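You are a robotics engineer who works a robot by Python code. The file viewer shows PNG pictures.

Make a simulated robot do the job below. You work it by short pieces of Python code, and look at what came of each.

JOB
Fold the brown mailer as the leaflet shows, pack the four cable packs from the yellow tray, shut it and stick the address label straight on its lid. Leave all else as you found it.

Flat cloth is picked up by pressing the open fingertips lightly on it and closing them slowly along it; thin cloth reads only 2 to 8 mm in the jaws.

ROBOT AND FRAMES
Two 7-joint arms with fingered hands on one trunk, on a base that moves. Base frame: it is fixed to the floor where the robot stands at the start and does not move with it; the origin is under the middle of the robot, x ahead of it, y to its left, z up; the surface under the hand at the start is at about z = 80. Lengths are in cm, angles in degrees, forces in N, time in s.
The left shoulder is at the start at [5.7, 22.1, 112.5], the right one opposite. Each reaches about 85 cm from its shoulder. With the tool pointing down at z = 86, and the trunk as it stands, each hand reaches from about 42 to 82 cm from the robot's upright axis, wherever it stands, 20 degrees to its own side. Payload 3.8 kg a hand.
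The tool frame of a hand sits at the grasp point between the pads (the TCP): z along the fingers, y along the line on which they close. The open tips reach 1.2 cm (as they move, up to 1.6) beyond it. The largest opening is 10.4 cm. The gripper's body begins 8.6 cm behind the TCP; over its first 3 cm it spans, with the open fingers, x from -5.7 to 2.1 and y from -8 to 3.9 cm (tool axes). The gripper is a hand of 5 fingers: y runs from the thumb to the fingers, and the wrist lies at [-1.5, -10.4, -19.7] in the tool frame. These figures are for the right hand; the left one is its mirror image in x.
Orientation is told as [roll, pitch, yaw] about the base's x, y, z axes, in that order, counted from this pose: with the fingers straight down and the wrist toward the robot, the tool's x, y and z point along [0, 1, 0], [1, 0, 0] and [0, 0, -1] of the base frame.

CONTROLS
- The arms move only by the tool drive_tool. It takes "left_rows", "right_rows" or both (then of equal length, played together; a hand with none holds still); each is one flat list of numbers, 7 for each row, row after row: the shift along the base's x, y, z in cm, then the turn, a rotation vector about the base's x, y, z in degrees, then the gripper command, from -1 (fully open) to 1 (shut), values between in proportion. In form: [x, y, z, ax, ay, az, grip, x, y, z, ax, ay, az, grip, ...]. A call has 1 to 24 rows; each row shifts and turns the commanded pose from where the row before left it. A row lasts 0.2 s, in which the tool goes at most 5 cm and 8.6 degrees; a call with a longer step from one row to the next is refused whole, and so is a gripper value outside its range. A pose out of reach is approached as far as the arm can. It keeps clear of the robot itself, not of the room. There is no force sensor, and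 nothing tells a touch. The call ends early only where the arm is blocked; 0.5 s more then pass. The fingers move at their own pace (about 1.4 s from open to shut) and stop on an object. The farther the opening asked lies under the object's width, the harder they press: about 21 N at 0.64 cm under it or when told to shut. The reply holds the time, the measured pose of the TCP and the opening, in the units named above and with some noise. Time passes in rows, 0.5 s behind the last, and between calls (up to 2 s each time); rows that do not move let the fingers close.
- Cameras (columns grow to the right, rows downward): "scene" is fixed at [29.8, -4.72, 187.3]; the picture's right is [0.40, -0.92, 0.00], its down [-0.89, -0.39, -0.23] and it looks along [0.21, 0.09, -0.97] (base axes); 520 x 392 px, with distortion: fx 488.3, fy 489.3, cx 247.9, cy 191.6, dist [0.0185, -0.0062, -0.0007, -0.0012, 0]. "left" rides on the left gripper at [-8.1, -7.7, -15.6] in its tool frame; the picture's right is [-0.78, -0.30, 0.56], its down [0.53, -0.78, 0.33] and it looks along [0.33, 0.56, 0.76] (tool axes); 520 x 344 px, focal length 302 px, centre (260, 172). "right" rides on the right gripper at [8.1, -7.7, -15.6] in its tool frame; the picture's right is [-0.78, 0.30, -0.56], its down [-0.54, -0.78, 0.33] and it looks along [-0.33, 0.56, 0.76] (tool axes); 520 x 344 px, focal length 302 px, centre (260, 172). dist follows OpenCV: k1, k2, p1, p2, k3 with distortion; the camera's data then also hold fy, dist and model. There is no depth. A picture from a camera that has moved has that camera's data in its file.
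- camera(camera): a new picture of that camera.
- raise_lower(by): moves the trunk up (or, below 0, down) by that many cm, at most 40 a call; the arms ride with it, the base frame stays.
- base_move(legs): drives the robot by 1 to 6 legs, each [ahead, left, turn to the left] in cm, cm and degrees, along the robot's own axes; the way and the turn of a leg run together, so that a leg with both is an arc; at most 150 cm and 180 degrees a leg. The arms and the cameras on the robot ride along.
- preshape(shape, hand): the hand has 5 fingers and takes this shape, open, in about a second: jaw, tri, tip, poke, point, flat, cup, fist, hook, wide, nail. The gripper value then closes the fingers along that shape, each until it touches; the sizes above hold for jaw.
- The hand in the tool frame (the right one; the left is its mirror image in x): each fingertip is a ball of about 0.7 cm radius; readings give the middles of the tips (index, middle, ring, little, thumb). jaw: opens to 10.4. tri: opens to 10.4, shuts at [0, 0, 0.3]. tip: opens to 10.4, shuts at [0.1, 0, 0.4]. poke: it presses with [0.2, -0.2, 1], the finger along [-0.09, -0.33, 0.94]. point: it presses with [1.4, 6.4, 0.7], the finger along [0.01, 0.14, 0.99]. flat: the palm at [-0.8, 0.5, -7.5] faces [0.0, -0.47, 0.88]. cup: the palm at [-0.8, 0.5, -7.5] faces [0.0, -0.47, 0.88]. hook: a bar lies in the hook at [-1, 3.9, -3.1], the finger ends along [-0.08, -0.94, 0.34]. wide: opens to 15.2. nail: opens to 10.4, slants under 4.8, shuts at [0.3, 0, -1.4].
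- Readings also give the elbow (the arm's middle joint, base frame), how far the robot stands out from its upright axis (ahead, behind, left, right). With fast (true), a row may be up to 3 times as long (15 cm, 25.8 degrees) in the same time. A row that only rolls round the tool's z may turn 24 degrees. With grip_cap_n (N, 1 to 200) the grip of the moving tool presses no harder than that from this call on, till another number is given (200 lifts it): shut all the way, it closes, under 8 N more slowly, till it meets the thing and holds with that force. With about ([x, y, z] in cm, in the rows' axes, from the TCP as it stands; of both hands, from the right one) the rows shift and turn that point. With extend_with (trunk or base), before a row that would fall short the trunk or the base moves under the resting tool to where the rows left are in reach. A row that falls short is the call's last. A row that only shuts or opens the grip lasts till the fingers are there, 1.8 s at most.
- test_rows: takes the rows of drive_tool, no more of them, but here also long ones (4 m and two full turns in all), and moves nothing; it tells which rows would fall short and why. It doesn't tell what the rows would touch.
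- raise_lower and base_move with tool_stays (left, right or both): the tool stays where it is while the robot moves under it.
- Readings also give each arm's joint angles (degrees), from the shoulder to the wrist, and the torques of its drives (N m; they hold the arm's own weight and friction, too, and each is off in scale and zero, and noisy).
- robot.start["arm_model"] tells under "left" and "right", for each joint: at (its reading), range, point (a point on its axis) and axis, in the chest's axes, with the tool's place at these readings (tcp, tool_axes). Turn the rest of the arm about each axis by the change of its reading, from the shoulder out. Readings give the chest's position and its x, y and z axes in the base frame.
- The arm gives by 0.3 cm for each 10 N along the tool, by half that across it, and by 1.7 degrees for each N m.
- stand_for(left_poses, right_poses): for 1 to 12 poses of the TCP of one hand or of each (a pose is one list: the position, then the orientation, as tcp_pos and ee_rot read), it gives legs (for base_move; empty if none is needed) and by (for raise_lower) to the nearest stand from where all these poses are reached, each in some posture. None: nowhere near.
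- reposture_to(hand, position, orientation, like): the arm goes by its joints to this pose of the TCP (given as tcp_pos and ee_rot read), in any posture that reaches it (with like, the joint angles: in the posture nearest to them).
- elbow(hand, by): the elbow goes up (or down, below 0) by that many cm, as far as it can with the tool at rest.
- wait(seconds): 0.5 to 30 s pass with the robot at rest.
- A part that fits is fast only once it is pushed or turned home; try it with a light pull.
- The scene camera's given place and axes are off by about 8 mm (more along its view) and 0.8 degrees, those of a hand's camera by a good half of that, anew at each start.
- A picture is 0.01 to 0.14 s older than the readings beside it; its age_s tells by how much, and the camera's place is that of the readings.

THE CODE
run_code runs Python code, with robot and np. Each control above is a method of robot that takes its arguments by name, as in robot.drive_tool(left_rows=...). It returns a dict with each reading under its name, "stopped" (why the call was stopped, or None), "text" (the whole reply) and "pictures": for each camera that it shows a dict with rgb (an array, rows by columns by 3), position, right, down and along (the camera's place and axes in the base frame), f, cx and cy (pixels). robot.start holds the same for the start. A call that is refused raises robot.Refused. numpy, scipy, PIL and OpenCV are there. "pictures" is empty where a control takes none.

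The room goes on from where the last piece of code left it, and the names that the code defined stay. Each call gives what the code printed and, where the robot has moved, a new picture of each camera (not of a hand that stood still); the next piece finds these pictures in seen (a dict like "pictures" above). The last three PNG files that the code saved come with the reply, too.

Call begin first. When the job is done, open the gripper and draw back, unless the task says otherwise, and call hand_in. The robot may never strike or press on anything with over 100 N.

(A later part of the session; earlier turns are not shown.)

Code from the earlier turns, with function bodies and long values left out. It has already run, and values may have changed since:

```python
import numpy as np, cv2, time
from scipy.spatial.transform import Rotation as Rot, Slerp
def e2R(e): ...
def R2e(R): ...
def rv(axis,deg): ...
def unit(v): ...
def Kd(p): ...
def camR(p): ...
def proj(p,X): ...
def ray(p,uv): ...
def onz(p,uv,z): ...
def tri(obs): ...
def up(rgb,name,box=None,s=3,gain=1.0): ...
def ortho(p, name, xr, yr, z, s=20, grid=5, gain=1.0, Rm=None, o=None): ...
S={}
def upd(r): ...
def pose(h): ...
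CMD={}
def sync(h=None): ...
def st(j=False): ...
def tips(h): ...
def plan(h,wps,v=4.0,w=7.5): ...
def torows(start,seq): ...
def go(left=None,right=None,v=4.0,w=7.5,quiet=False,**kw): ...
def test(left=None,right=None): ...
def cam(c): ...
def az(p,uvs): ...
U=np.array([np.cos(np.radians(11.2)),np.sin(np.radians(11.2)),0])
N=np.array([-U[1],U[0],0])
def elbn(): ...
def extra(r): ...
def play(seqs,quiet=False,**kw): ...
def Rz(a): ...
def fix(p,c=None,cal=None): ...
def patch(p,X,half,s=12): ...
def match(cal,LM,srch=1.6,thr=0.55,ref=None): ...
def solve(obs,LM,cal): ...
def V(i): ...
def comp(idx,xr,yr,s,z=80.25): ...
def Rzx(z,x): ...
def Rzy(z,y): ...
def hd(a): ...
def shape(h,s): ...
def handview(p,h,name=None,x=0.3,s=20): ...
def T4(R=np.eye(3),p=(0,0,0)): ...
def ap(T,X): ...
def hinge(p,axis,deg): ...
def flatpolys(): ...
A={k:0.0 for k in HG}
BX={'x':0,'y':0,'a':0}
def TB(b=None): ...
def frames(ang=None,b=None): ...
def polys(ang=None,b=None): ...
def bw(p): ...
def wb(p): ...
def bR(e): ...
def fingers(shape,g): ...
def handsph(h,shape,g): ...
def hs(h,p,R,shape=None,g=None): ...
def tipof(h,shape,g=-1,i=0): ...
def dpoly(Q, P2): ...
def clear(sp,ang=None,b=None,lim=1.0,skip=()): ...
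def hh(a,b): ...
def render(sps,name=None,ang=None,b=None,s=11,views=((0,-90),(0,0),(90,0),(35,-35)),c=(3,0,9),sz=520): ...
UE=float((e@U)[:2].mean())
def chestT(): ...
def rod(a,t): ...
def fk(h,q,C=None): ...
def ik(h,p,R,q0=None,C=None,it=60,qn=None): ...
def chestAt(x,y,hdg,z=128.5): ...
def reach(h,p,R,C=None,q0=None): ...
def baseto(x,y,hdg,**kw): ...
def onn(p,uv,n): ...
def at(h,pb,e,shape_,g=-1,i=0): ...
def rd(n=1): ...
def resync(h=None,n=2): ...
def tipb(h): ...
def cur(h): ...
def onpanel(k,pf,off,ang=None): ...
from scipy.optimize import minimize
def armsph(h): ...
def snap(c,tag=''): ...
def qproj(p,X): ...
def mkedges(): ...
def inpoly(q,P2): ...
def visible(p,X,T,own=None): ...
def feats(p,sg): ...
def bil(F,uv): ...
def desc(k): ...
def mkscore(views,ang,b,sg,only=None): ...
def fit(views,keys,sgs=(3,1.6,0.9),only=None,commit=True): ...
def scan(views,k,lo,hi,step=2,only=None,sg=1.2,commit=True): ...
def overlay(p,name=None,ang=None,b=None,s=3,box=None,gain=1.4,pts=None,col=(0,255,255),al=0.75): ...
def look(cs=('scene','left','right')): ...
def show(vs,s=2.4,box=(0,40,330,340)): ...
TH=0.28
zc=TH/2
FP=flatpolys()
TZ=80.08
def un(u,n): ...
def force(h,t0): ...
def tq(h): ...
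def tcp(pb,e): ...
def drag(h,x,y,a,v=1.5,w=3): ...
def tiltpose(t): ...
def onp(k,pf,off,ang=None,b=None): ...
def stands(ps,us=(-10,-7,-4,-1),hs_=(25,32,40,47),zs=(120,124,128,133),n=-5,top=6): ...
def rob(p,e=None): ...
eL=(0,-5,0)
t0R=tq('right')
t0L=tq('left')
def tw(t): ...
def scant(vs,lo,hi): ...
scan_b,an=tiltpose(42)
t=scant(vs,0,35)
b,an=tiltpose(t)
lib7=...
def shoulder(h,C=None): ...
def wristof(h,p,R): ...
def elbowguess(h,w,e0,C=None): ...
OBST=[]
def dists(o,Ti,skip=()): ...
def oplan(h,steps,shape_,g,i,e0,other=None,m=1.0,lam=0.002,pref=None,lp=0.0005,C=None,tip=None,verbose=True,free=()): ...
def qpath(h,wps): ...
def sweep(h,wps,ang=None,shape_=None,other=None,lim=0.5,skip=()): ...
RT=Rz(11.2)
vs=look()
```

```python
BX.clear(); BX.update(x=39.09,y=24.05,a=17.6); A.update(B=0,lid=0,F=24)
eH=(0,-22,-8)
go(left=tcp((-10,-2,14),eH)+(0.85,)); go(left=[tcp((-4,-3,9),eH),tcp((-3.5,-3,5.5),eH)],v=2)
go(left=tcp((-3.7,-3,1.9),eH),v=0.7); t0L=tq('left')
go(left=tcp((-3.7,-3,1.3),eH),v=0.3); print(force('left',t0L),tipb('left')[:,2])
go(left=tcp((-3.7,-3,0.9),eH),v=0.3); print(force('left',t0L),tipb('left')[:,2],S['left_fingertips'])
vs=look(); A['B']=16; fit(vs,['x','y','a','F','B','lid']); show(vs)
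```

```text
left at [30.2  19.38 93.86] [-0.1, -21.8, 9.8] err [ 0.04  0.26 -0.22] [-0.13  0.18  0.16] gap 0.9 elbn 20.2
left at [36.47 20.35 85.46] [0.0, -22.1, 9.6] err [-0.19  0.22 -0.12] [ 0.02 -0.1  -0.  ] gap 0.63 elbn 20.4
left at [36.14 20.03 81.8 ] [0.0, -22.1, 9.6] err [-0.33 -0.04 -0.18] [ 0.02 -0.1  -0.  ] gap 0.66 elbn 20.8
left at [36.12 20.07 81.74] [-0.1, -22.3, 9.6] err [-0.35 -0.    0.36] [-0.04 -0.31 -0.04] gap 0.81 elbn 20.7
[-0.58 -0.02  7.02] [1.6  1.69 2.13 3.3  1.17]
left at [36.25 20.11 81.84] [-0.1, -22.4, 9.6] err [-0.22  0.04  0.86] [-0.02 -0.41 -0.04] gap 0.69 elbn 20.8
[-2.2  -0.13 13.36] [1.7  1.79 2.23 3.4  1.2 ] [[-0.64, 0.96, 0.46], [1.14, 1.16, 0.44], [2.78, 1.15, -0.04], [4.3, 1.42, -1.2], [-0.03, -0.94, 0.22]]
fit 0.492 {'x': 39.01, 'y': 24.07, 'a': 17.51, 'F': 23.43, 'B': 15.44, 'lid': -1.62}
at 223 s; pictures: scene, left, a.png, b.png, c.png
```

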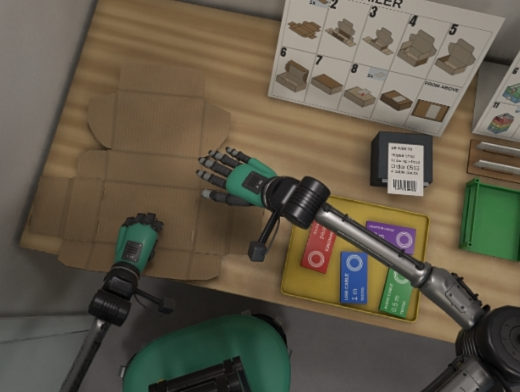

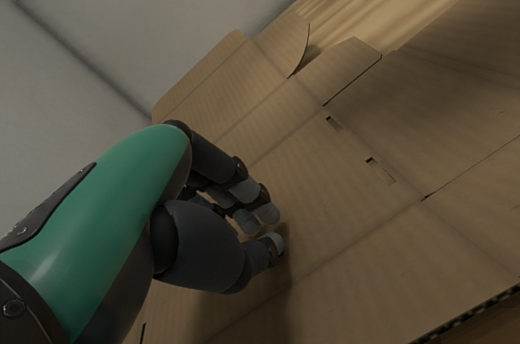

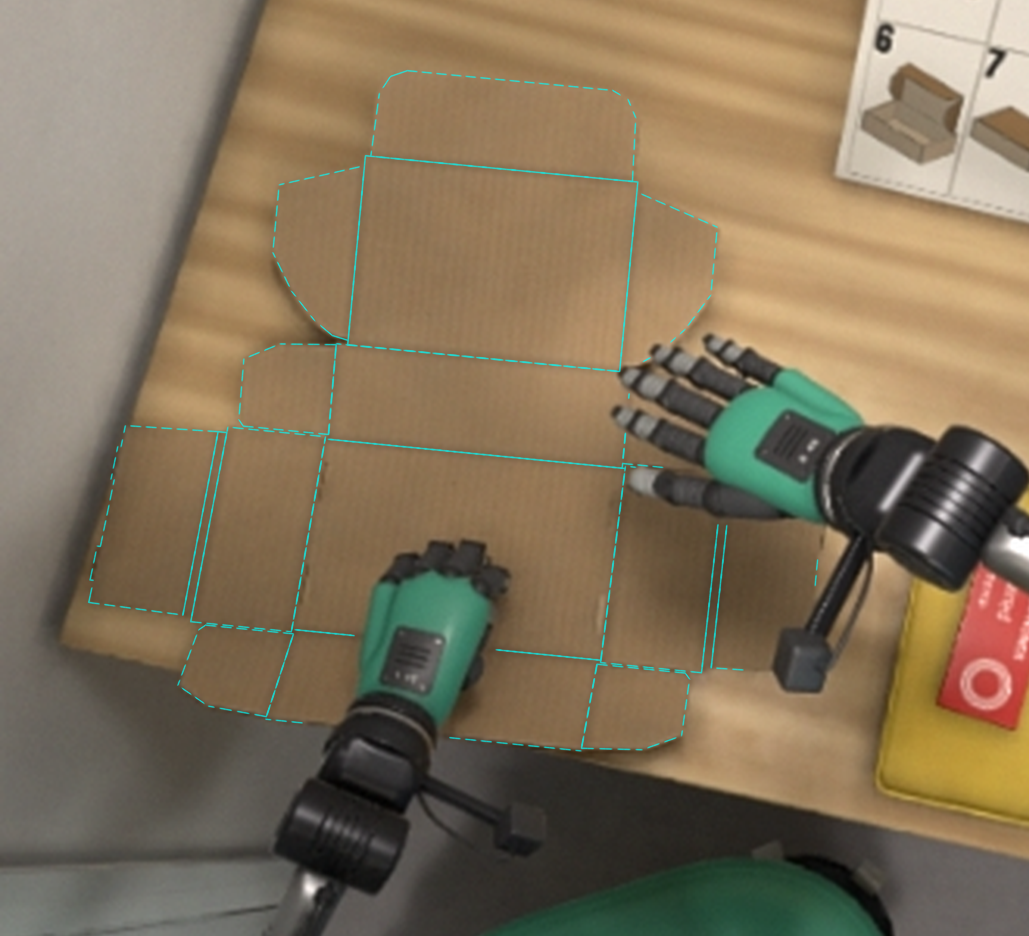

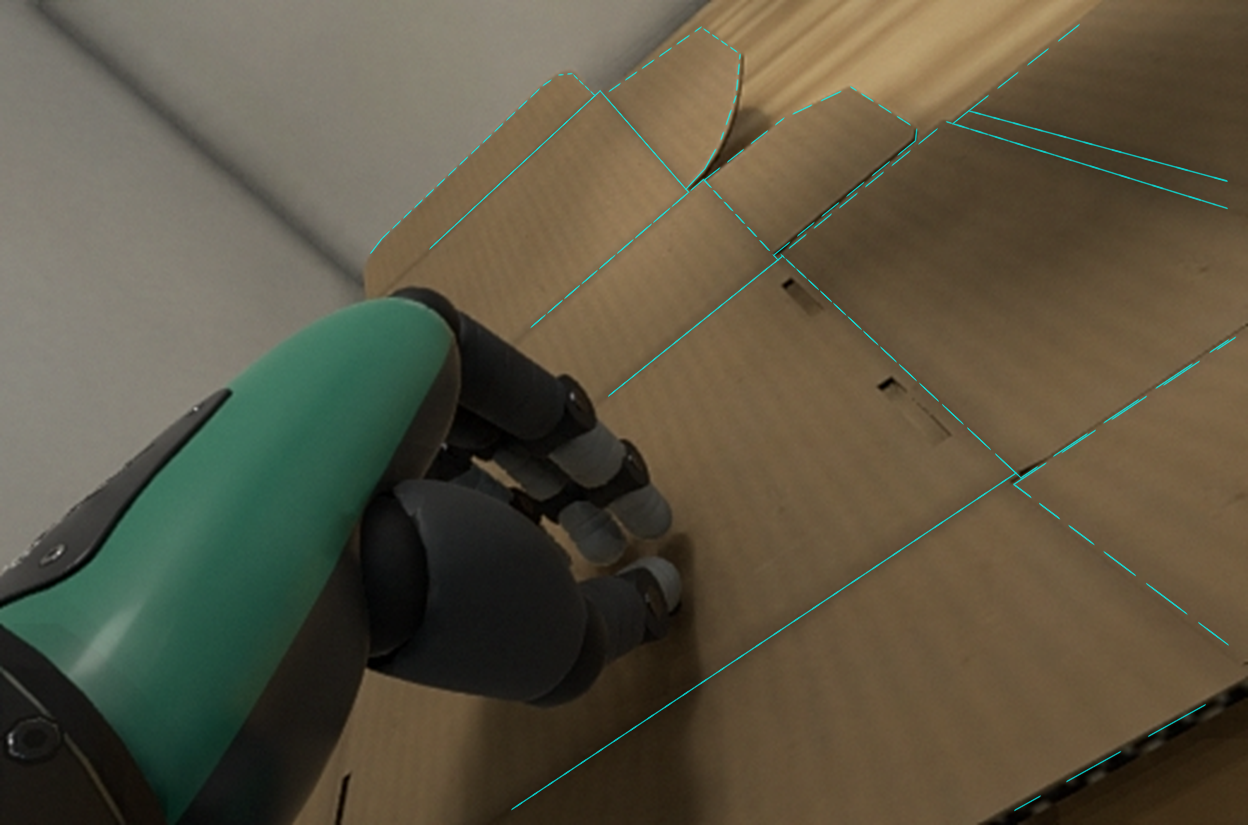

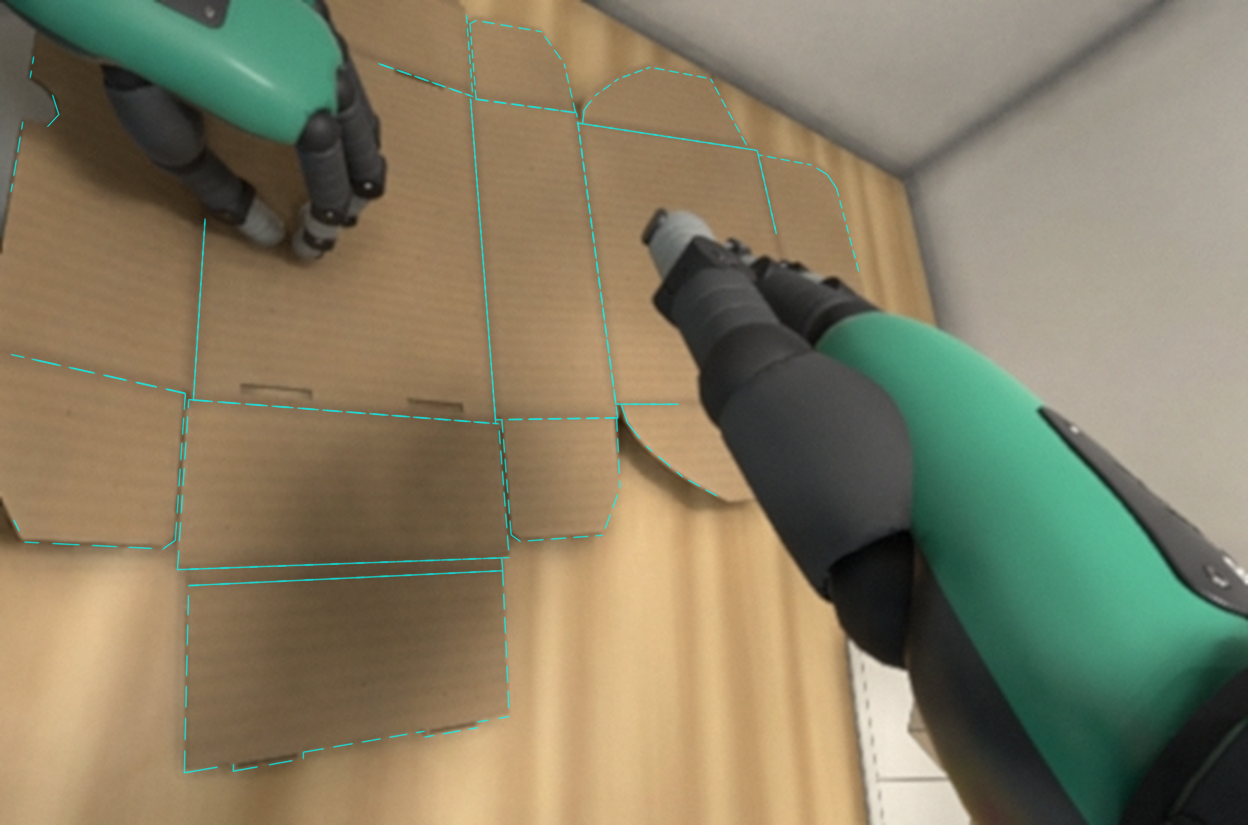

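```python
go(left=[tcp((-3.7,-3,2.0),eH),tcp((0.5,-4,2.0),eH)],v=1); go(left=tcp((0.5,-4,1.2),eH),v=0.3); print(force('left',t0L))
oL=armsph('left')
def lidst(Bv,fx,fy,el=None,off=-0.86):
    an={'B':Bv,'lid':(min(8,max(0,(Bv-15)*0.4)) if el is None else el)}; return onp('lid',(fx,fy),off,an),an
st0={'B':15.4,'lid':-1.6}
steps=[((22,-19,2.0),st0),((22.5,-15.5,1.6),st0),((22.5,-12.8,1.5),st0)]+[lidst(B_,fx,fy) for B_,fx,fy in((20,22.5,-12.8),(30,22.5,-12),(40,22,-11),(50,21,-10),(60,20,-9),(70,19,-8.5),(80,18,-8),(90,18,-8),(100,18,-8),(110,18,-8),(120,18,-8))]
wp=oplan('right',steps,'flat',-1,1,(0,-12,70),other=oL,m=0.8,lam=0.001); qpath('right',wp)
```

```text
left at [40.5  20.67 82.08] [0.0, -22.0, 9.7] err [-0.19  0.26  0.  ] [-0.    0.    0.19] gap 0.63 elbn 19.9
left at [40.34 20.46 81.68] [-0.1, -22.3, 9.7] err [-0.35  0.05  0.4 ] [-0.04 -0.31  0.15] gap 0.91 elbn 20.1
[-7.13 -1.61  9.91]
0 [ 22. -19.   2.] [ -2. -10.  67.] c 0.00 worst wrist-obst 2.24 d 60 flex 40 other 20.5
1 [ 22.5 -15.5   1.6] [-15. -16.  71.] c 0.25 worst index2-dR 0.51 d 60 flex 30 other 18.3
2 [ 22.5 -12.8   1.5] [-13. -22.  70.] c 10.28 worst middle1-dR -0.37 d 61 flex 37 other 16.4
3 [ 21.8 -12.8   4.9] [-11.  12.  57.] c 5.07 worst ring3-dR -0.48 d 53 flex 55 other 14.3
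4 [ 20.5 -12.    7.9] [-20.  17.  48.] c 3.32 worst ring3-dR -0.42 d 50 flex 68 other 12.5
5 [ 18.4 -11.    9.9] [-28.  13.  42.] c 3.24 worst ring3-dR -0.53 d 46 flex 73 other 9.1
6 [ 16.  -10.   10.9] [-35.   7.  40.] c 3.24 worst ring3-dR -0.54 d 43 flex 74 other 4.3
7 [13.6 -9.  11.3] [-38.   5.  40.] c 3.81 worst ring3-dR -0.59 d 42 flex 79 other 1.9
8 [11.4 -8.5 11.3] [-25.  -5.  37.] c 7.52 worst ring3-dR -0.72 d 40 flex 70 other 1.1
9 [ 9.3 -8.  10.9] [12. -9.  8.] c 7.64 worst ring3-dR -0.56 d 39 flex 63 other 2.0
10 [ 7.4 -8.  11.1] [ 37. -19.   5.] c 6.98 worst ring3-dR -0.61 d 40 flex 48 other 2.0
11 [ 5.5 -8.  11. ] [ 69. -24.  -7.] c 6.19 worst ring3-lid -0.70 d 47 flex 63 other 2.1
12 [ 3.6 -8.  10.6] [ 68. -27. -12.] c 5.85 worst index3-lid -0.70 d 47 flex 71 other 2.1
13 [ 1.9 -8.   9.8] [ 68. -26.  -5.] c 10.15 worst index3-lid -0.72 d 47 flex 68 other 1.6
right qmin [  -3.   26.  -77.   35.  -90.  -83. -112.    0.  -44.] qmax [ 54.  73. -27. 114. 117. -26. 171.   2. -27.]
at 226 s; pictures: scene, left
```

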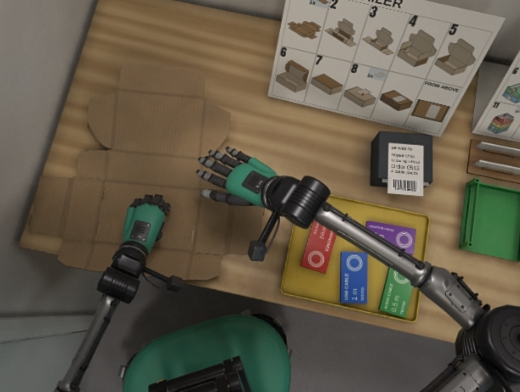

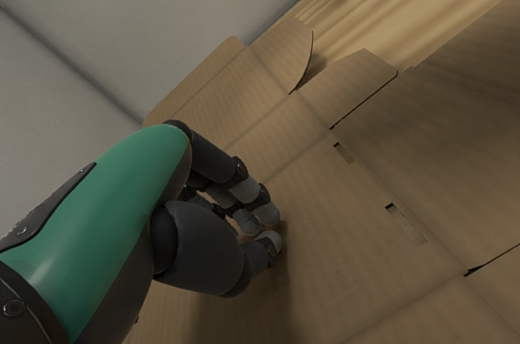

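```python
SIDE={}
def dists(o,Ti,skip=()):
    D=[]
    for k in FP:
        q=ap(Ti[k],o[:,:3]); d=dpoly(q,FP[k])
        if k in SIDE:
            wrong=(SIDE[k]*(q[:,2]-zc)<0)&inpoly(q,FP[k])&(d<4); d=np.where(wrong,-d-TH,d)
        D.append(d-o[:,3]+(100 if k in skip else 0))
    D.append(np.hypot(np.maximum(UE-o[:,:3]@U,0),np.maximum(o[:,2]-TZ,0))+np.minimum(o[:,2]-TZ,0)*(o[:,:3]@U>UE)-o[:,3]); D.append(42.5-o[:,:3]@N-o[:,3])
    for T,hsz in OBST:
        q=np.abs(ap(np.linalg.inv(T),o[:,:3]))-hsz; D.append(np.linalg.norm(np.maximum(q,0),axis=1)+np.minimum(q.max(1),0)-o[:,3]-0.5)
    return np.array(D)
SIDE.update(lid=-1,dR=-1,B=-1,eBR=-1)
def lidst(Bv,fx,fy,off=-0.9,d=12):
    an={'B':Bv,'lid':min(10,max(0,(Bv-15)*0.4)),'dR':d}; return onp('lid',(fx,fy),off,an),an
steps=[((23,-19,1.6),st0),((23,-14,1.2),st0)]+[lidst(B_,fx,fy,off) for B_,fx,fy,off in((25,23,-12.5,-1.6),(35,23,-11,-1.4),(45,23,-9.5,-1.0),(55,22.5,-9,-.9),(65,22,-9,-.9),(75,22,-9,-.9),(85,22,-9,-.9))]
pref=[e2R((0,-15,75))]*2+[rv([0,1,0],-(s_[1]['B']-15)*0.9)@e2R((0,-20,80)) for s_ in steps[2:]]
wp=oplan('right',steps,'flat',-1,1,(0,-12,70),other=oL,m=0.5,lam=0.001,pref=pref,lp=0.002); qpath('right',wp)
render([hs('right',*wp[-1]),cur('left')],'a.png',steps[-1][1],s=8); render([hs('right',*wp[1]),cur('left')],'b.png',steps[1][1],s=8)
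```

```text
0 [ 23.  -19.    1.6] [ -5. -10.  67.] c 0.28 worst index3-table 1.17 d 60 flex 37 other 20.9
1 [ 23.  -14.    1.2] [-12. -20.  66.] c 1.28 worst index2-dR 0.09 d 60 flex 30 other 17.1
2 [ 22.  -12.5   6. ] [-32. -28.  80.] c 3.32 worst index1-dR -0.06 d 60 flex 40 other 16.3
3 [ 20.3 -11.    9.2] [-45. -22. 103.] c 7.83 worst index1-dR -0.15 d 62 flex 54 other 16.7
4 [18.  -9.5 11.8] [-58. -18. 118.] c 12.96 worst middle2-dR -0.18 d 63 flex 65 other 15.3
5 [15.5 -9.  13.1] [-62. -10. 127.] c 9.13 worst middle2-dR -0.22 d 61 flex 67 other 13.7
6 [13.  -9.  13.9] [-65.  -4. 133.] c 4.78 worst middle2-dR -0.19 d 60 flex 67 other 12.0
7 [10.5 -9.  14.7] [-71.  -4. 138.] c 3.84 worst index3-dR 0.10 d 60 flex 69 other 10.2
8 [ 7.9 -9.  15.1] [-77.  -0. 141.] c 3.84 worst index3-dR 0.03 d 58 flex 67 other 8.4
right qmin [  26.   17.  -46.   12.   73.  -80. -171.    0.  -44.] qmax [ 50.  72.   9. 112. 122. -33.  -6.   1. -22.]
at 226 s; pictures: a.png, b.png
```

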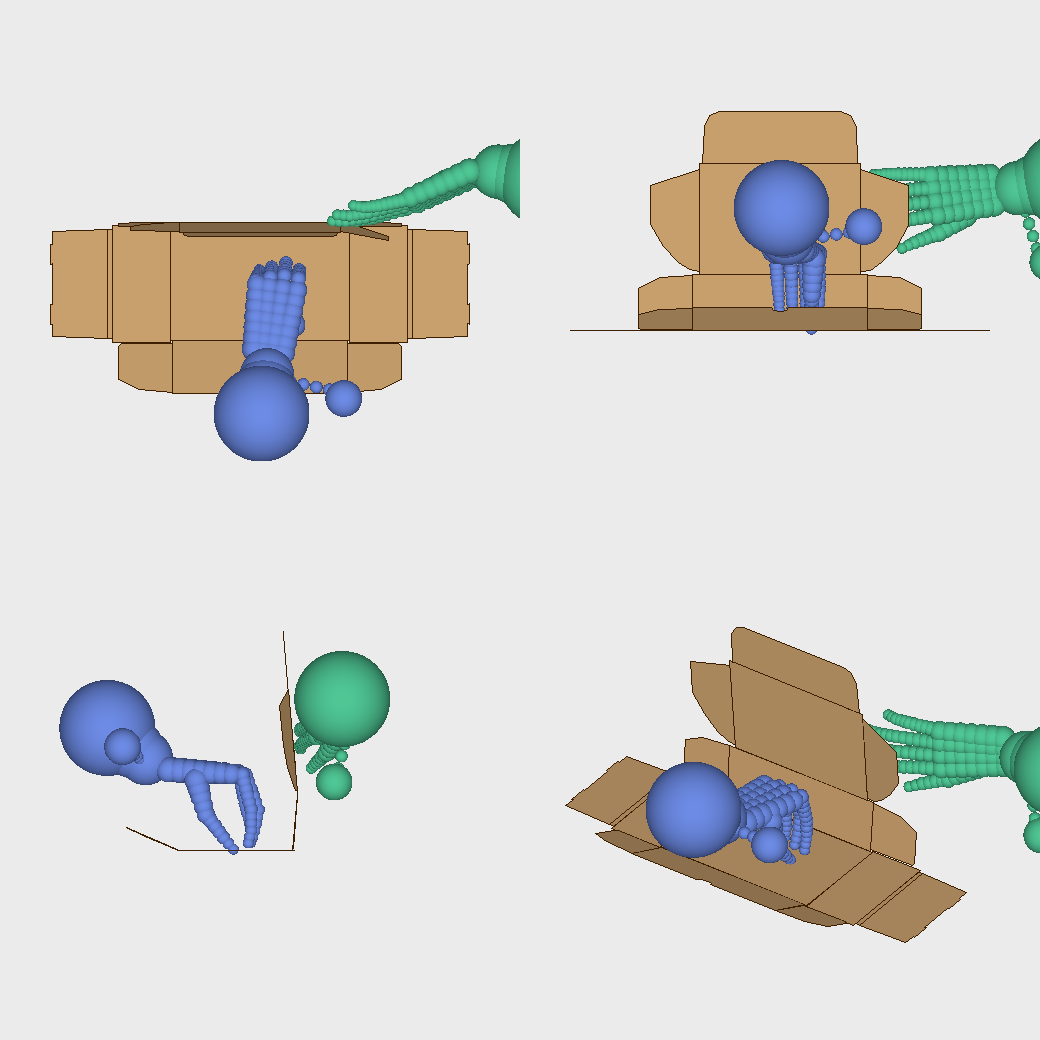

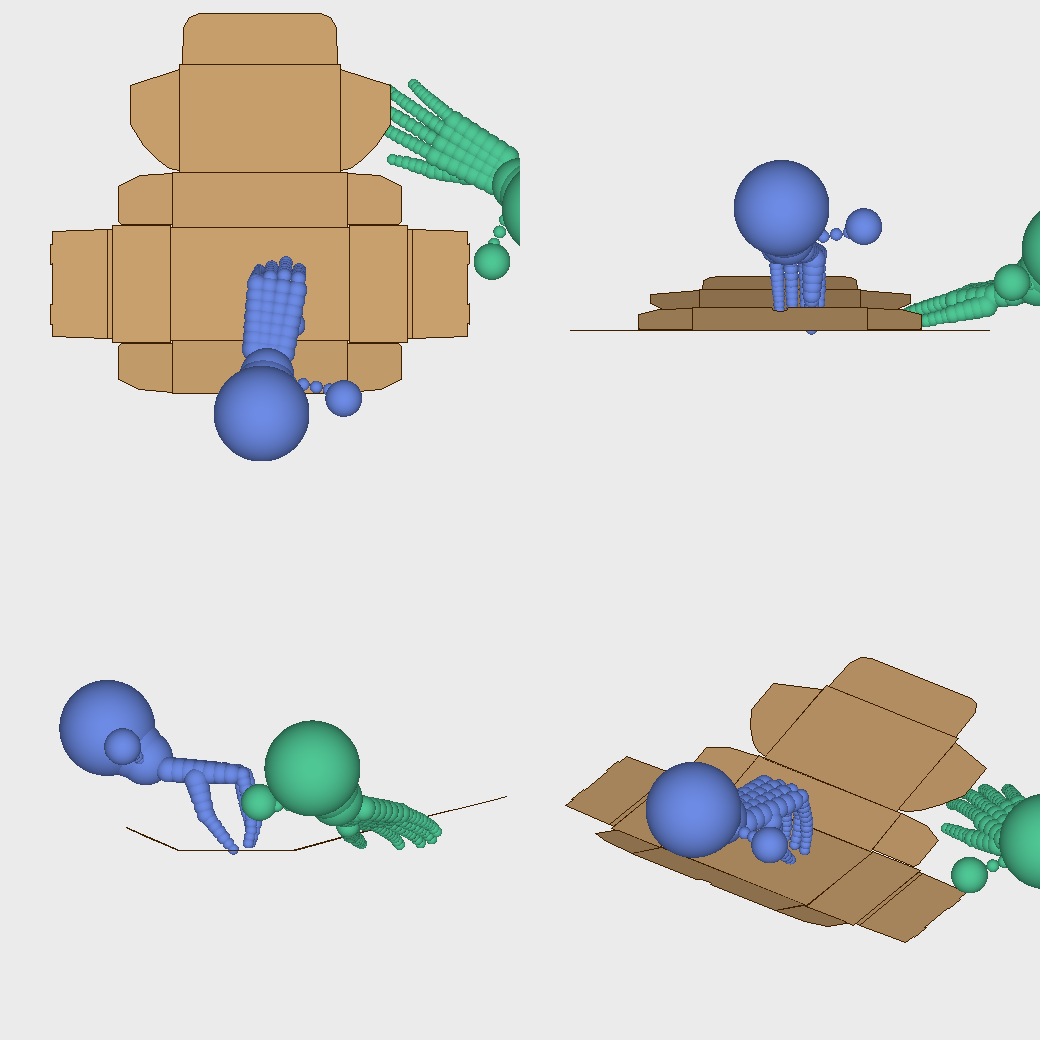

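```python
go(left=tcp((0.5,-4,2.3),eH),v=0.5)
r=upd(robot.raise_lower(by=-7,tool_stays='both')); print(extra(r),r['stopped']); resync(); st(1)
go(left=tcp((0.5,-4,1.2),eH),v=0.3); oL=armsph('left')
def contact(h,p,R,nw,ang,keys,shape_=None,g=None,gap=0.0,b=None):
    """slide the hand along nw (toward the panel) till it touches the panels 'keys'"""
    T=frames(ang,b); Ti={k:np.linalg.inv(v) for k,v in T.items()}; idx=[list(FP).index(k) for k in keys]; o,nm=hs(h,p,R,shape_,g)
    for s in np.arange(-6,6,0.05):
        q=o.copy(); q[:,:3]+=s*nw
        D=np.array([dpoly(ap(Ti[k],q[:,:3]),FP[k])-q[:,3] for k in keys])
        if D.min()<=gap:
            k,j=np.unravel_index(D.argmin(),D.shape); return p+s*nw,(keys[k],nm[j],round(s,2),ap(Ti[keys[k]],q[j,:3])[:2].round(1))
    return p,None
wp=[at('right',(22.5,-20,3.5),(-10,-15,66),'flat',i=1),at('right',(23,-17,1.3),(-10,-18,66),'flat',i=1),at('right',(23.3,-14,1.2),(-10,-19,66),'flat',i=1)]
for B_,fy,e in((22,-13,(-12,-20,68)),(30,-12,(-15,-22,72)),(40,-11,(-18,-24,78)),(50,-10,(-20,-24,84)),(60,-10,(-20,-24,90)),(68,-10,(-20,-24,94))):
    pb,an=lidst(B_,23.5,fy,d=10); p,R=at('right',pb,e,'flat',i=1); nw=frames(an)['lid'][:3,2]
    p,inf=contact('right',p,R,nw,an,['lid','dR','eBR','B']); wp.append((p,R)); print(B_,inf,clear(hs('right',p,R),an),reach('right',p,R),'d %.0f'%np.linalg.norm(wristof('right',p,R)-shoulder('right')))
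sweep('right',wp[:3],st0); qpath('right',wp); test(right=wp)
```

```text
left at [40.7  20.42 82.21] [-0.1, -22.0, 9.7] err [ 0.01  0.01 -0.17] [-0.09 -0.02  0.15] gap 0.63 elbn 20.1
[] None
left [40.59, 20.5, 82.14] [0.0, -22.0, 9.7] gap 0.77 jaw elb [-9.46, 20.26, 93.04]
   q [13.8, 10.1, -41.5, 100.8, -2.1, -43.8, 18.6] tq [7.86, -3.89, 2.14, 6.91, -0.28, 1.24, -0.19]
right [47.62, 3.82, 97.96] [0.1, -0.3, 77.6] gap 0.0 flat elb [38.64, -38.55, 117.66]
   q [38.5, 80.6, -38.2, 125.0, 79.5, -54.3, 3.6] tq [9.49, 6.2, 8.17, 2.39, 0.16, 0.79, 0.17]
t 230.2 stopped None base [-0.46, -5.65, 39.8] chest [-1.38, -6.03, 121.72]
left at [40.41 20.37 81.78] [-0.1, -22.2, 9.7] err [-0.28 -0.04  0.5 ] [-0.06 -0.21  0.15] gap 0.77 elbn 22.8
22 ('dR', 'index1', np.float64(-2.15), array([ 20.1, -16.7])) {'dR': ('index1', -0.02)} e 0.0 q [ 32.  49. -41.  71. 107. -27. -74.] elb [ 38. -29. 104.] n -36 d 54
30 ('dR', 'index1', np.float64(-2.85), array([ 20.6, -16.7])) {'dR': ('index1', -0.01)} e 0.0 q [ 31.  49. -39.  72. 109. -29. -79.] elb [ 38. -29. 104.] n -36 d 54
40 ('dR', 'thumb3', np.float64(-3.6), array([ 18.3, -14.6])) {'dR': ('thumb3', -0.03)} e 0.0 q [ 31.  49. -36.  73. 112. -33. -85.] elb [ 38. -29. 104.] n -36 d 53
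50 ('dR', 'thumb3', np.float64(-4.05), array([ 19.2, -14.2])) {'dR': ('thumb3', -0.04)} e 0.0 q [ 33.  49. -35.  74. 113. -37. -88.] elb [ 38. -29. 104.] n -36 d 53
60 ('dR', 'thumb3', np.float64(-4.15), array([ 20.3, -14.9])) {'dR': ('thumb3', -0.04)} e 0.0 q [ 34.  51. -34.  75. 115. -44. -91.] elb [ 39. -29. 105.] n -36 d 53
68 ('dR', 'thumb3', np.float64(-4.15), array([ 21.1, -15.3])) {'dR': ('thumb3', -0.01)} e 0.0 q [ 34.  52. -33.  78. 117. -48. -91.] elb [ 39. -30. 106.] n -37 d 52
sweep right {'obst': ('wrist', 1.26, 29), 'table': ('index3', 0.39, 34), 'dR': ('index2', -0.02, 34)}
right qmin [ 26.  46. -43.  67.  79. -48. -91.   0. -46.] qmax [ 36.  81. -32. 121. 115. -28.  -2.   0. -35.]
every row is in reach
right fingertips at the last pose, as now bent (base frame): [[56.2, 17.8, 94.0], [57.9, 19.5, 94.9], [60.1, 19.0, 95.7], [62.7, 17.0, 96.1], [54.3, 12.9, 93.7]]
at 231 s; pictures: scene
```

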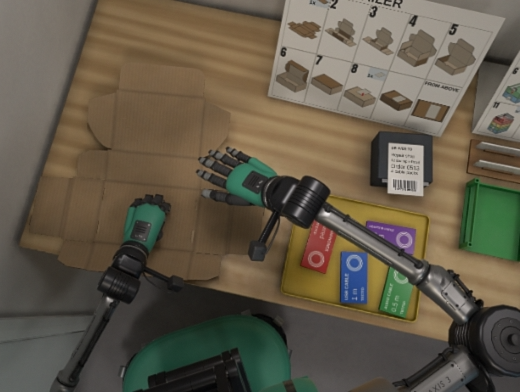

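```python
wp=[at('right',(22.5,-20,3.5),(-10,-13,70),'flat',i=1),at('right',(23.5,-17,1.4),(-10,-17,72),'flat',i=1),at('right',(24,-14,1.3),(-10,-19,74),'flat',i=1)]
for B_,fy,e in((22,-13,(-14,-22,80)),(30,-11.5,(-20,-24,88)),(40,-10,(-26,-24,97)),(50,-9,(-30,-22,104)),(60,-9,(-34,-20,108)),(68,-9,(-36,-18,112))):
    pb,an=lidst(B_,24.5,fy,d=10); p,R=at('right',pb,e,'flat',i=1); nw=frames(an)['lid'][:3,2]
    p,inf=contact('right',p,R,nw,an,['lid','dR','eBR','B']); wp.append((p,R)); print(B_,inf,clear(hs('right',p,R),an),'d %.0f'%np.linalg.norm(wristof('right',p,R)-shoulder('right')))
pre=at('right',(16,-23,10),(0,-5,68),'flat',i=1)
w=sweep('right',[pre]+wp[:3],st0); qpath('right',[pre]+wp); r=test(right=[pre]+wp)
if 'every row' in r['text']:
    go(right=[pre]+wp[:3],v=2.5); go(right=wp[3:6],v=1.2,w=4)
    vs=look(); A.update(B=40,lid=8,dR=8); fit(vs,['x','y','a','B','lid','dR']); show(vs); print(force('left',t0L))
```

```text
22 ('dR', 'index1', np.float64(-1.35), array([ 21.8, -16.7])) {'dR': ('index1', -0.0)} d 58
30 ('dR', 'index1', np.float64(-1.7), array([ 22.3, -16.4])) {'dR': ('index1', -0.03)} d 58
40 ('dR', 'thumb3', np.float64(-1.9), array([ 19.7, -15.3])) {'dR': ('thumb3', -0.02)} d 58
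50 ('dR', 'thumb3', np.float64(-2.1), array([ 20.4, -14.8])) {'lid': ('index3', 0.79), 'dR': ('thumb3', -0.01)} d 57
60 ('dR', 'thumb3', np.float64(-2.25), array([ 20.9, -15.1])) {'lid': ('index3', 0.88), 'dR': ('thumb3', -0.0)} d 55
68 ('dR', 'thumb3', np.float64(-2.2), array([ 21.5, -15.4])) {'lid': ('index3', 0.79), 'dR': ('thumb3', -0.01)} d 53
sweep right {'obst': ('wrist', 0.6, 34), 'dR': ('index2', 0.18, 38), 'table': ('index3', 0.49, 38)}
right qmin [  29.   39.  -41.   51.   85.  -56. -111.    0.  -46.] qmax [ 43.  84. -32. 120. 117. -37.  -6.   0. -31.]
every row is in reach
right fingertips at the last pose, as now bent (base frame): [[55.0, 18.0, 94.9], [56.0, 19.9, 96.2], [57.9, 19.9, 97.6], [60.7, 18.4, 98.8], [54.3, 12.8, 94.1]]
right at [65.61  8.49 76.15] [-10.1, -18.8, 91.6] err [ 0.02 -0.03  0.18] [-0.2  -0.1   0.06] gap 0.0 
right at [65.95 12.56 84.47] [-26.1, -23.6, 114.3] err [ 0.1  -0.26 -0.08] [-0.33 -0.25 -0.25] gap 0.0 
fit 0.525 {'x': 39.13, 'y': 23.96, 'a': 17.67, 'B': 39.87, 'lid': 1.77, 'dR': 19.54}
[0.78 0.42 8.57]
at 237 s; pictures: scene, right, a.png, b.png, c.png
```

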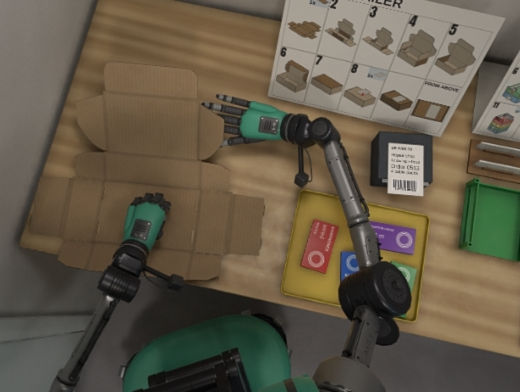

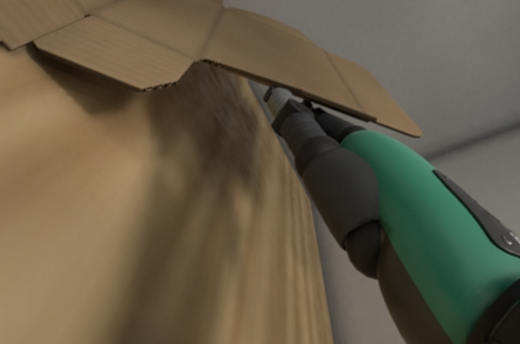

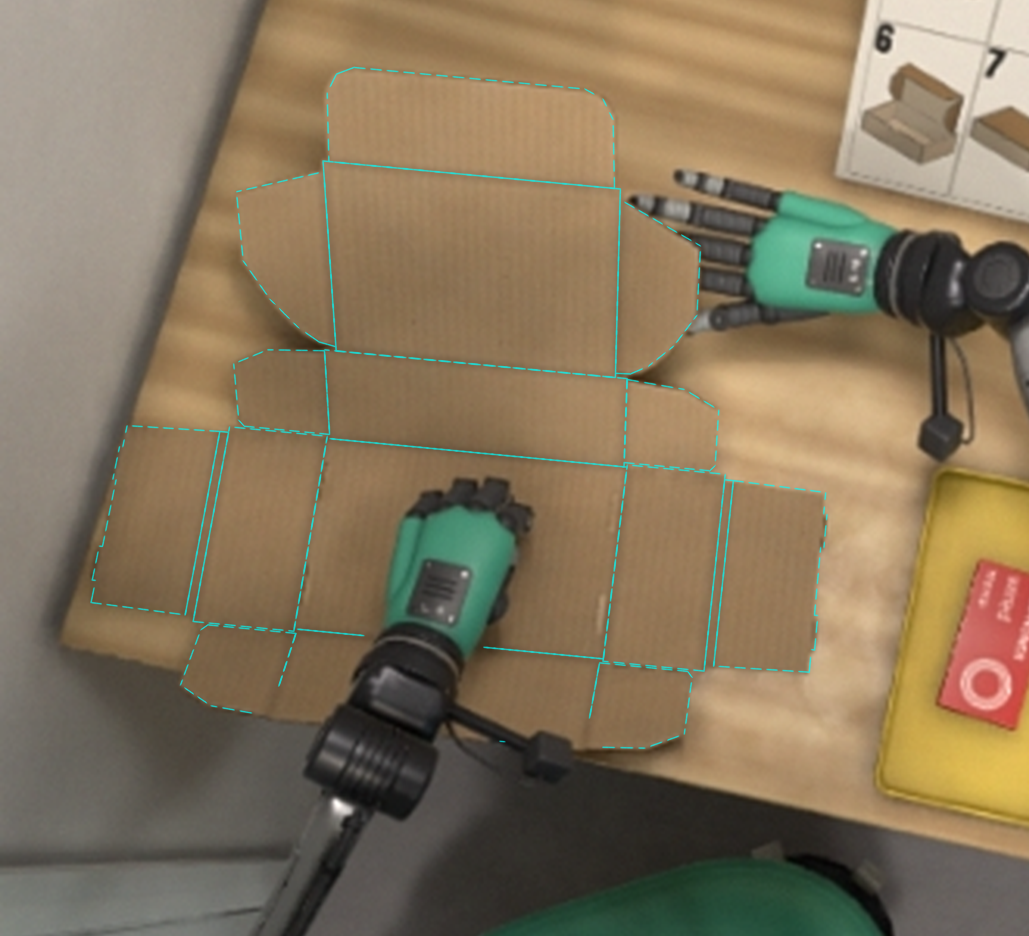

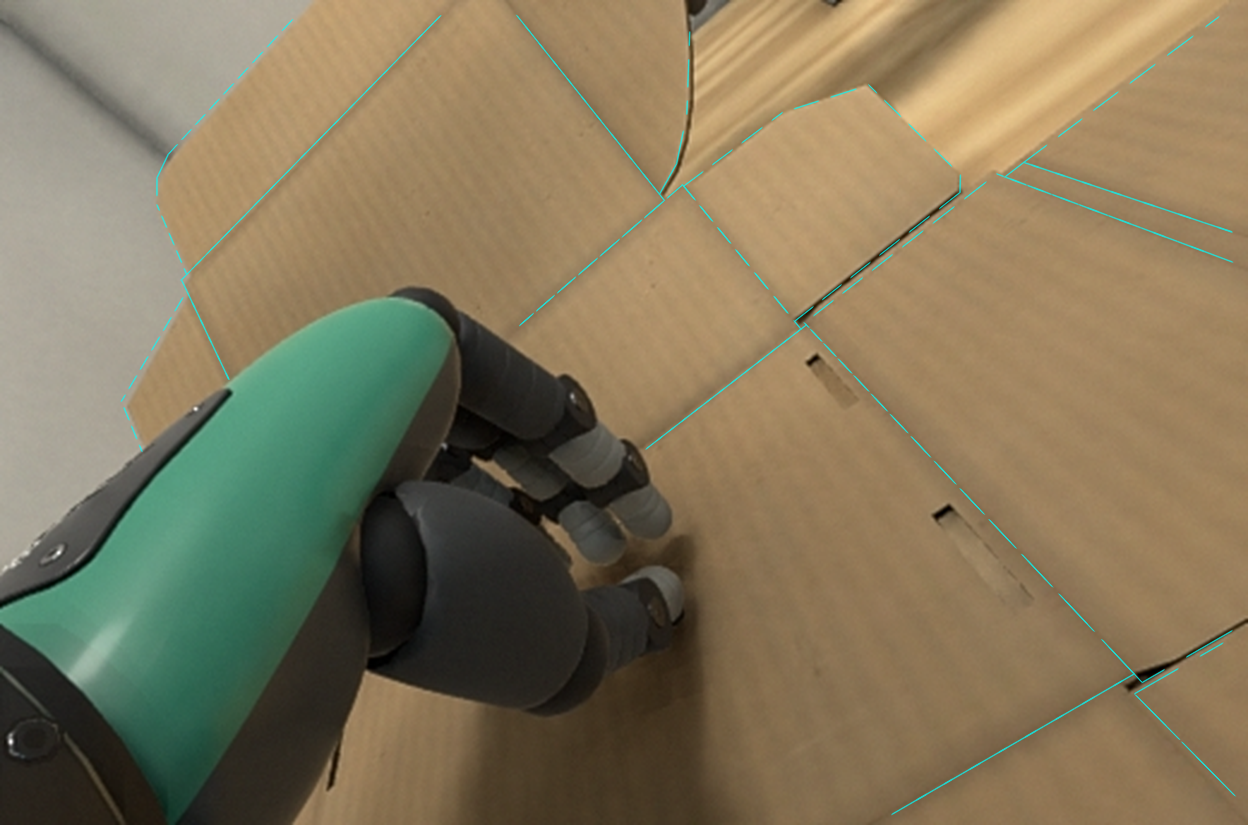

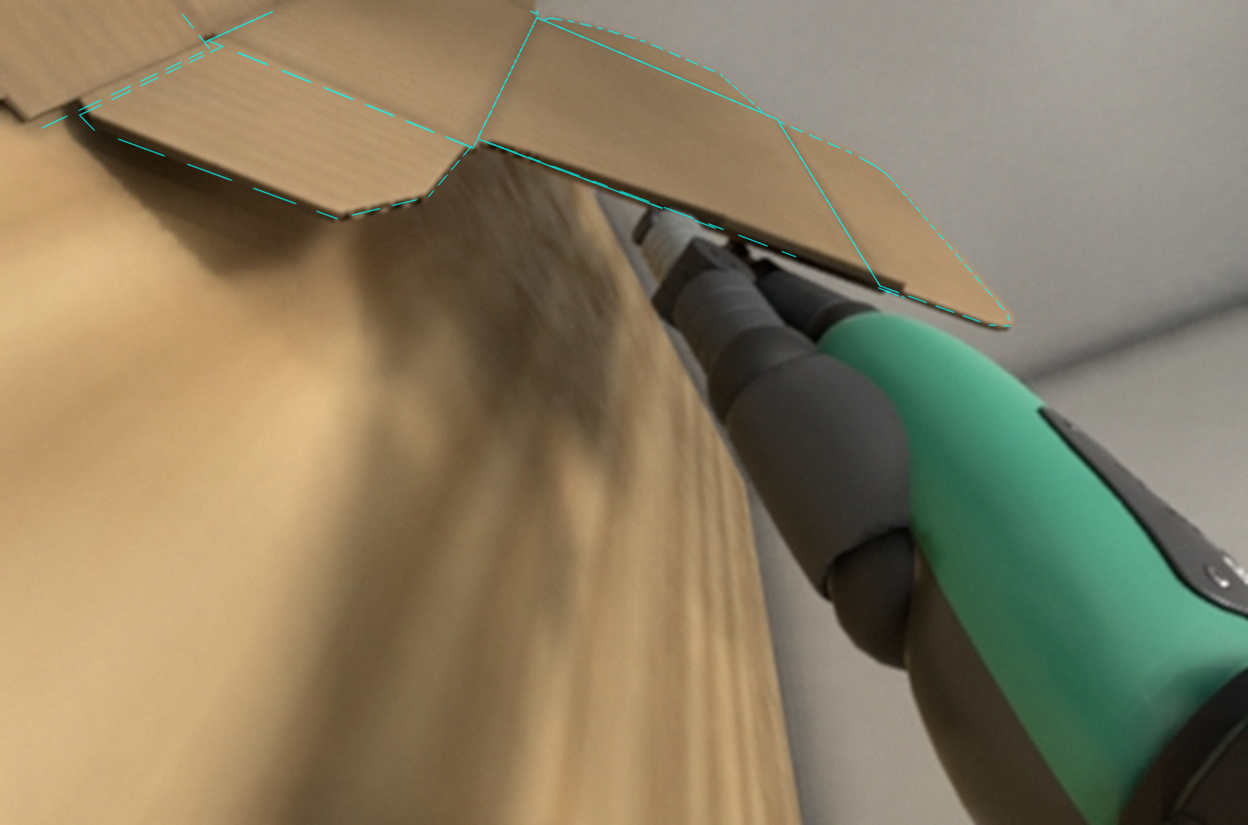

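```python
wp2=[]
for B_,fy,e in((50,-8,(-30,-22,104)),(60,-7,(-34,-20,110)),(70,-6,(-36,-18,116)),(80,-6,(-38,-16,120)),(90,-6,(-38,-16,124)),(98,-6,(-38,-16,126)),(105,-6,(-38,-16,128))):
    an={'B':B_,'lid':3,'dR':18}; pb=onp('lid',(24.5,fy),-0.9,an); p,R=at('right',pb,e,'flat',i=1); nw=frames(an)['lid'][:3,2]
    p,inf=contact('right',p,R,nw,an,['lid','dR','eBR','B']); wp2.append((p,R)); print(B_,inf,clear(hs('right',p,R),an),'d %.0f'%np.linalg.norm(wristof('right',p,R)-shoulder('right')),clear(cur('left'),an,lim=2,skip=('base',)),hh(hs('right',p,R),oL))
qpath('right',wp2); r=test(right=wp2)
```

```text
50 ('dR', 'index2', np.float64(-1.55), array([ 22.9, -10.4])) {'lid': ('index2', 0.03), 'dR': ('index2', -0.03)} d 58 {'table': ('thumb3', -0.28)} ('thumb3', 'index1', 15.56)
60 ('dR', 'index2', np.float64(-1.7), array([ 23.5, -10.2])) {'lid': ('index2', -0.0), 'dR': ('index2', -0.02)} d 56 {'table': ('thumb3', -0.28)} ('thumb3', 'index1', 14.32)
70 ('lid', 'index2', np.float64(-1.6), array([23.9, -9.7])) {'lid': ('index2', -0.03), 'dR': ('thumb3', -0.03)} d 55 {'table': ('thumb3', -0.28)} ('index3', 'index1', 12.41)
80 ('dR', 'thumb3', np.float64(-1.55), array([ 21.8, -12.8])) {'lid': ('index2', 0.03), 'dR': ('thumb3', -0.01)} d 53 {'table': ('thumb3', -0.28)} ('index3', 'index1', 10.42)
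90 ('dR', 'thumb3', np.float64(-1.4), array([ 22.3, -13. ])) {'lid': ('index3', -0.01), 'dR': ('thumb3', -0.04)} d 52 {'table': ('thumb3', -0.28)} ('index3', 'index1', 8.4)
98 ('lid', 'index3', np.float64(-1.45), array([23.6, -7.9])) {'lid': ('index3', -0.03), 'dR': ('thumb3', -0.01)} d 50 {'table': ('thumb3', -0.28)} ('index3', 'index1', 6.98)
105 ('lid', 'index3', np.float64(-1.5), array([23.8, -8. ])) {'lid': ('index3', -0.01), 'dR': ('thumb3', 0.08)} d 49 {'table': ('thumb3', -0.28)} ('index3', 'index1', 5.91)
right qmin [  36.   40.  -35.   56.  113.  -60. -113.    0.  -36.] qmax [  45.   52.  -34.   87.  116.  -56. -112.    0.  -30.]
every row is in reach
right fingertips at the last pose, as now bent (base frame): [[44.8, 17.5, 96.1], [45.3, 19.4, 97.3], [47.0, 19.9, 99.0], [50.0, 19.2, 100.2], [45.5, 12.1, 95.2]]
at 237 s; pictures: scene
```

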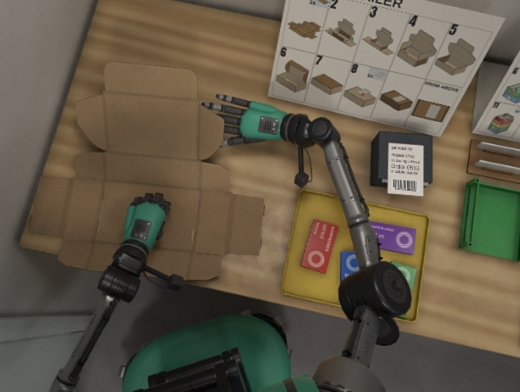

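```python
go(right=wp2,v=1.2,w=4)
vs=look(); A.update(B=105,lid=3,dR=12); fit(vs,['x','y','a','B','lid','dR']); overlay(vs[0],'a.png',s=3,box=(0,0,330,300)); print(force('left',t0L))
go(right=wp2[-2:0:-1],v=1.5,w=4); rd(2)
vs=look(); A.update(lid=0,dR=2); scan(vs,'B',50,100); fit(vs,['x','y','a','B','lid','dR']); overlay(vs[0],'b.png',s=3,box=(0,0,330,300)); overlay(vs[2],'c.png',s=2)
```

```text
right at [53.22 14.26 92.61] [-38.1, -15.7, 145.5] err [-0.02 -0.11  0.02] [-0.09 -0.3  -0.2 ] gap 0.0 
fit 0.536 {'x': 39.08, 'y': 23.96, 'a': 17.63, 'B': 103.53, 'lid': 8.33, 'dR': 16.25}
[ 1.25 -0.07  8.43]
right at [63.81 15.16 88.67] [-34.2, -19.7, 127.5] err [-0.03 -0.24  0.01] [-0.12 -0.33 -0.24] gap 0.0 
scan B [(66.0, 0.5), (100.0, 0.41), (94.0, 0.32)]
fit 0.524 {'x': 39.02, 'y': 24.06, 'a': 17.69, 'B': 66.48, 'lid': 0.87, 'dR': 5.37}
at 246 s; pictures: scene, right, a.png, b.png, c.png
```

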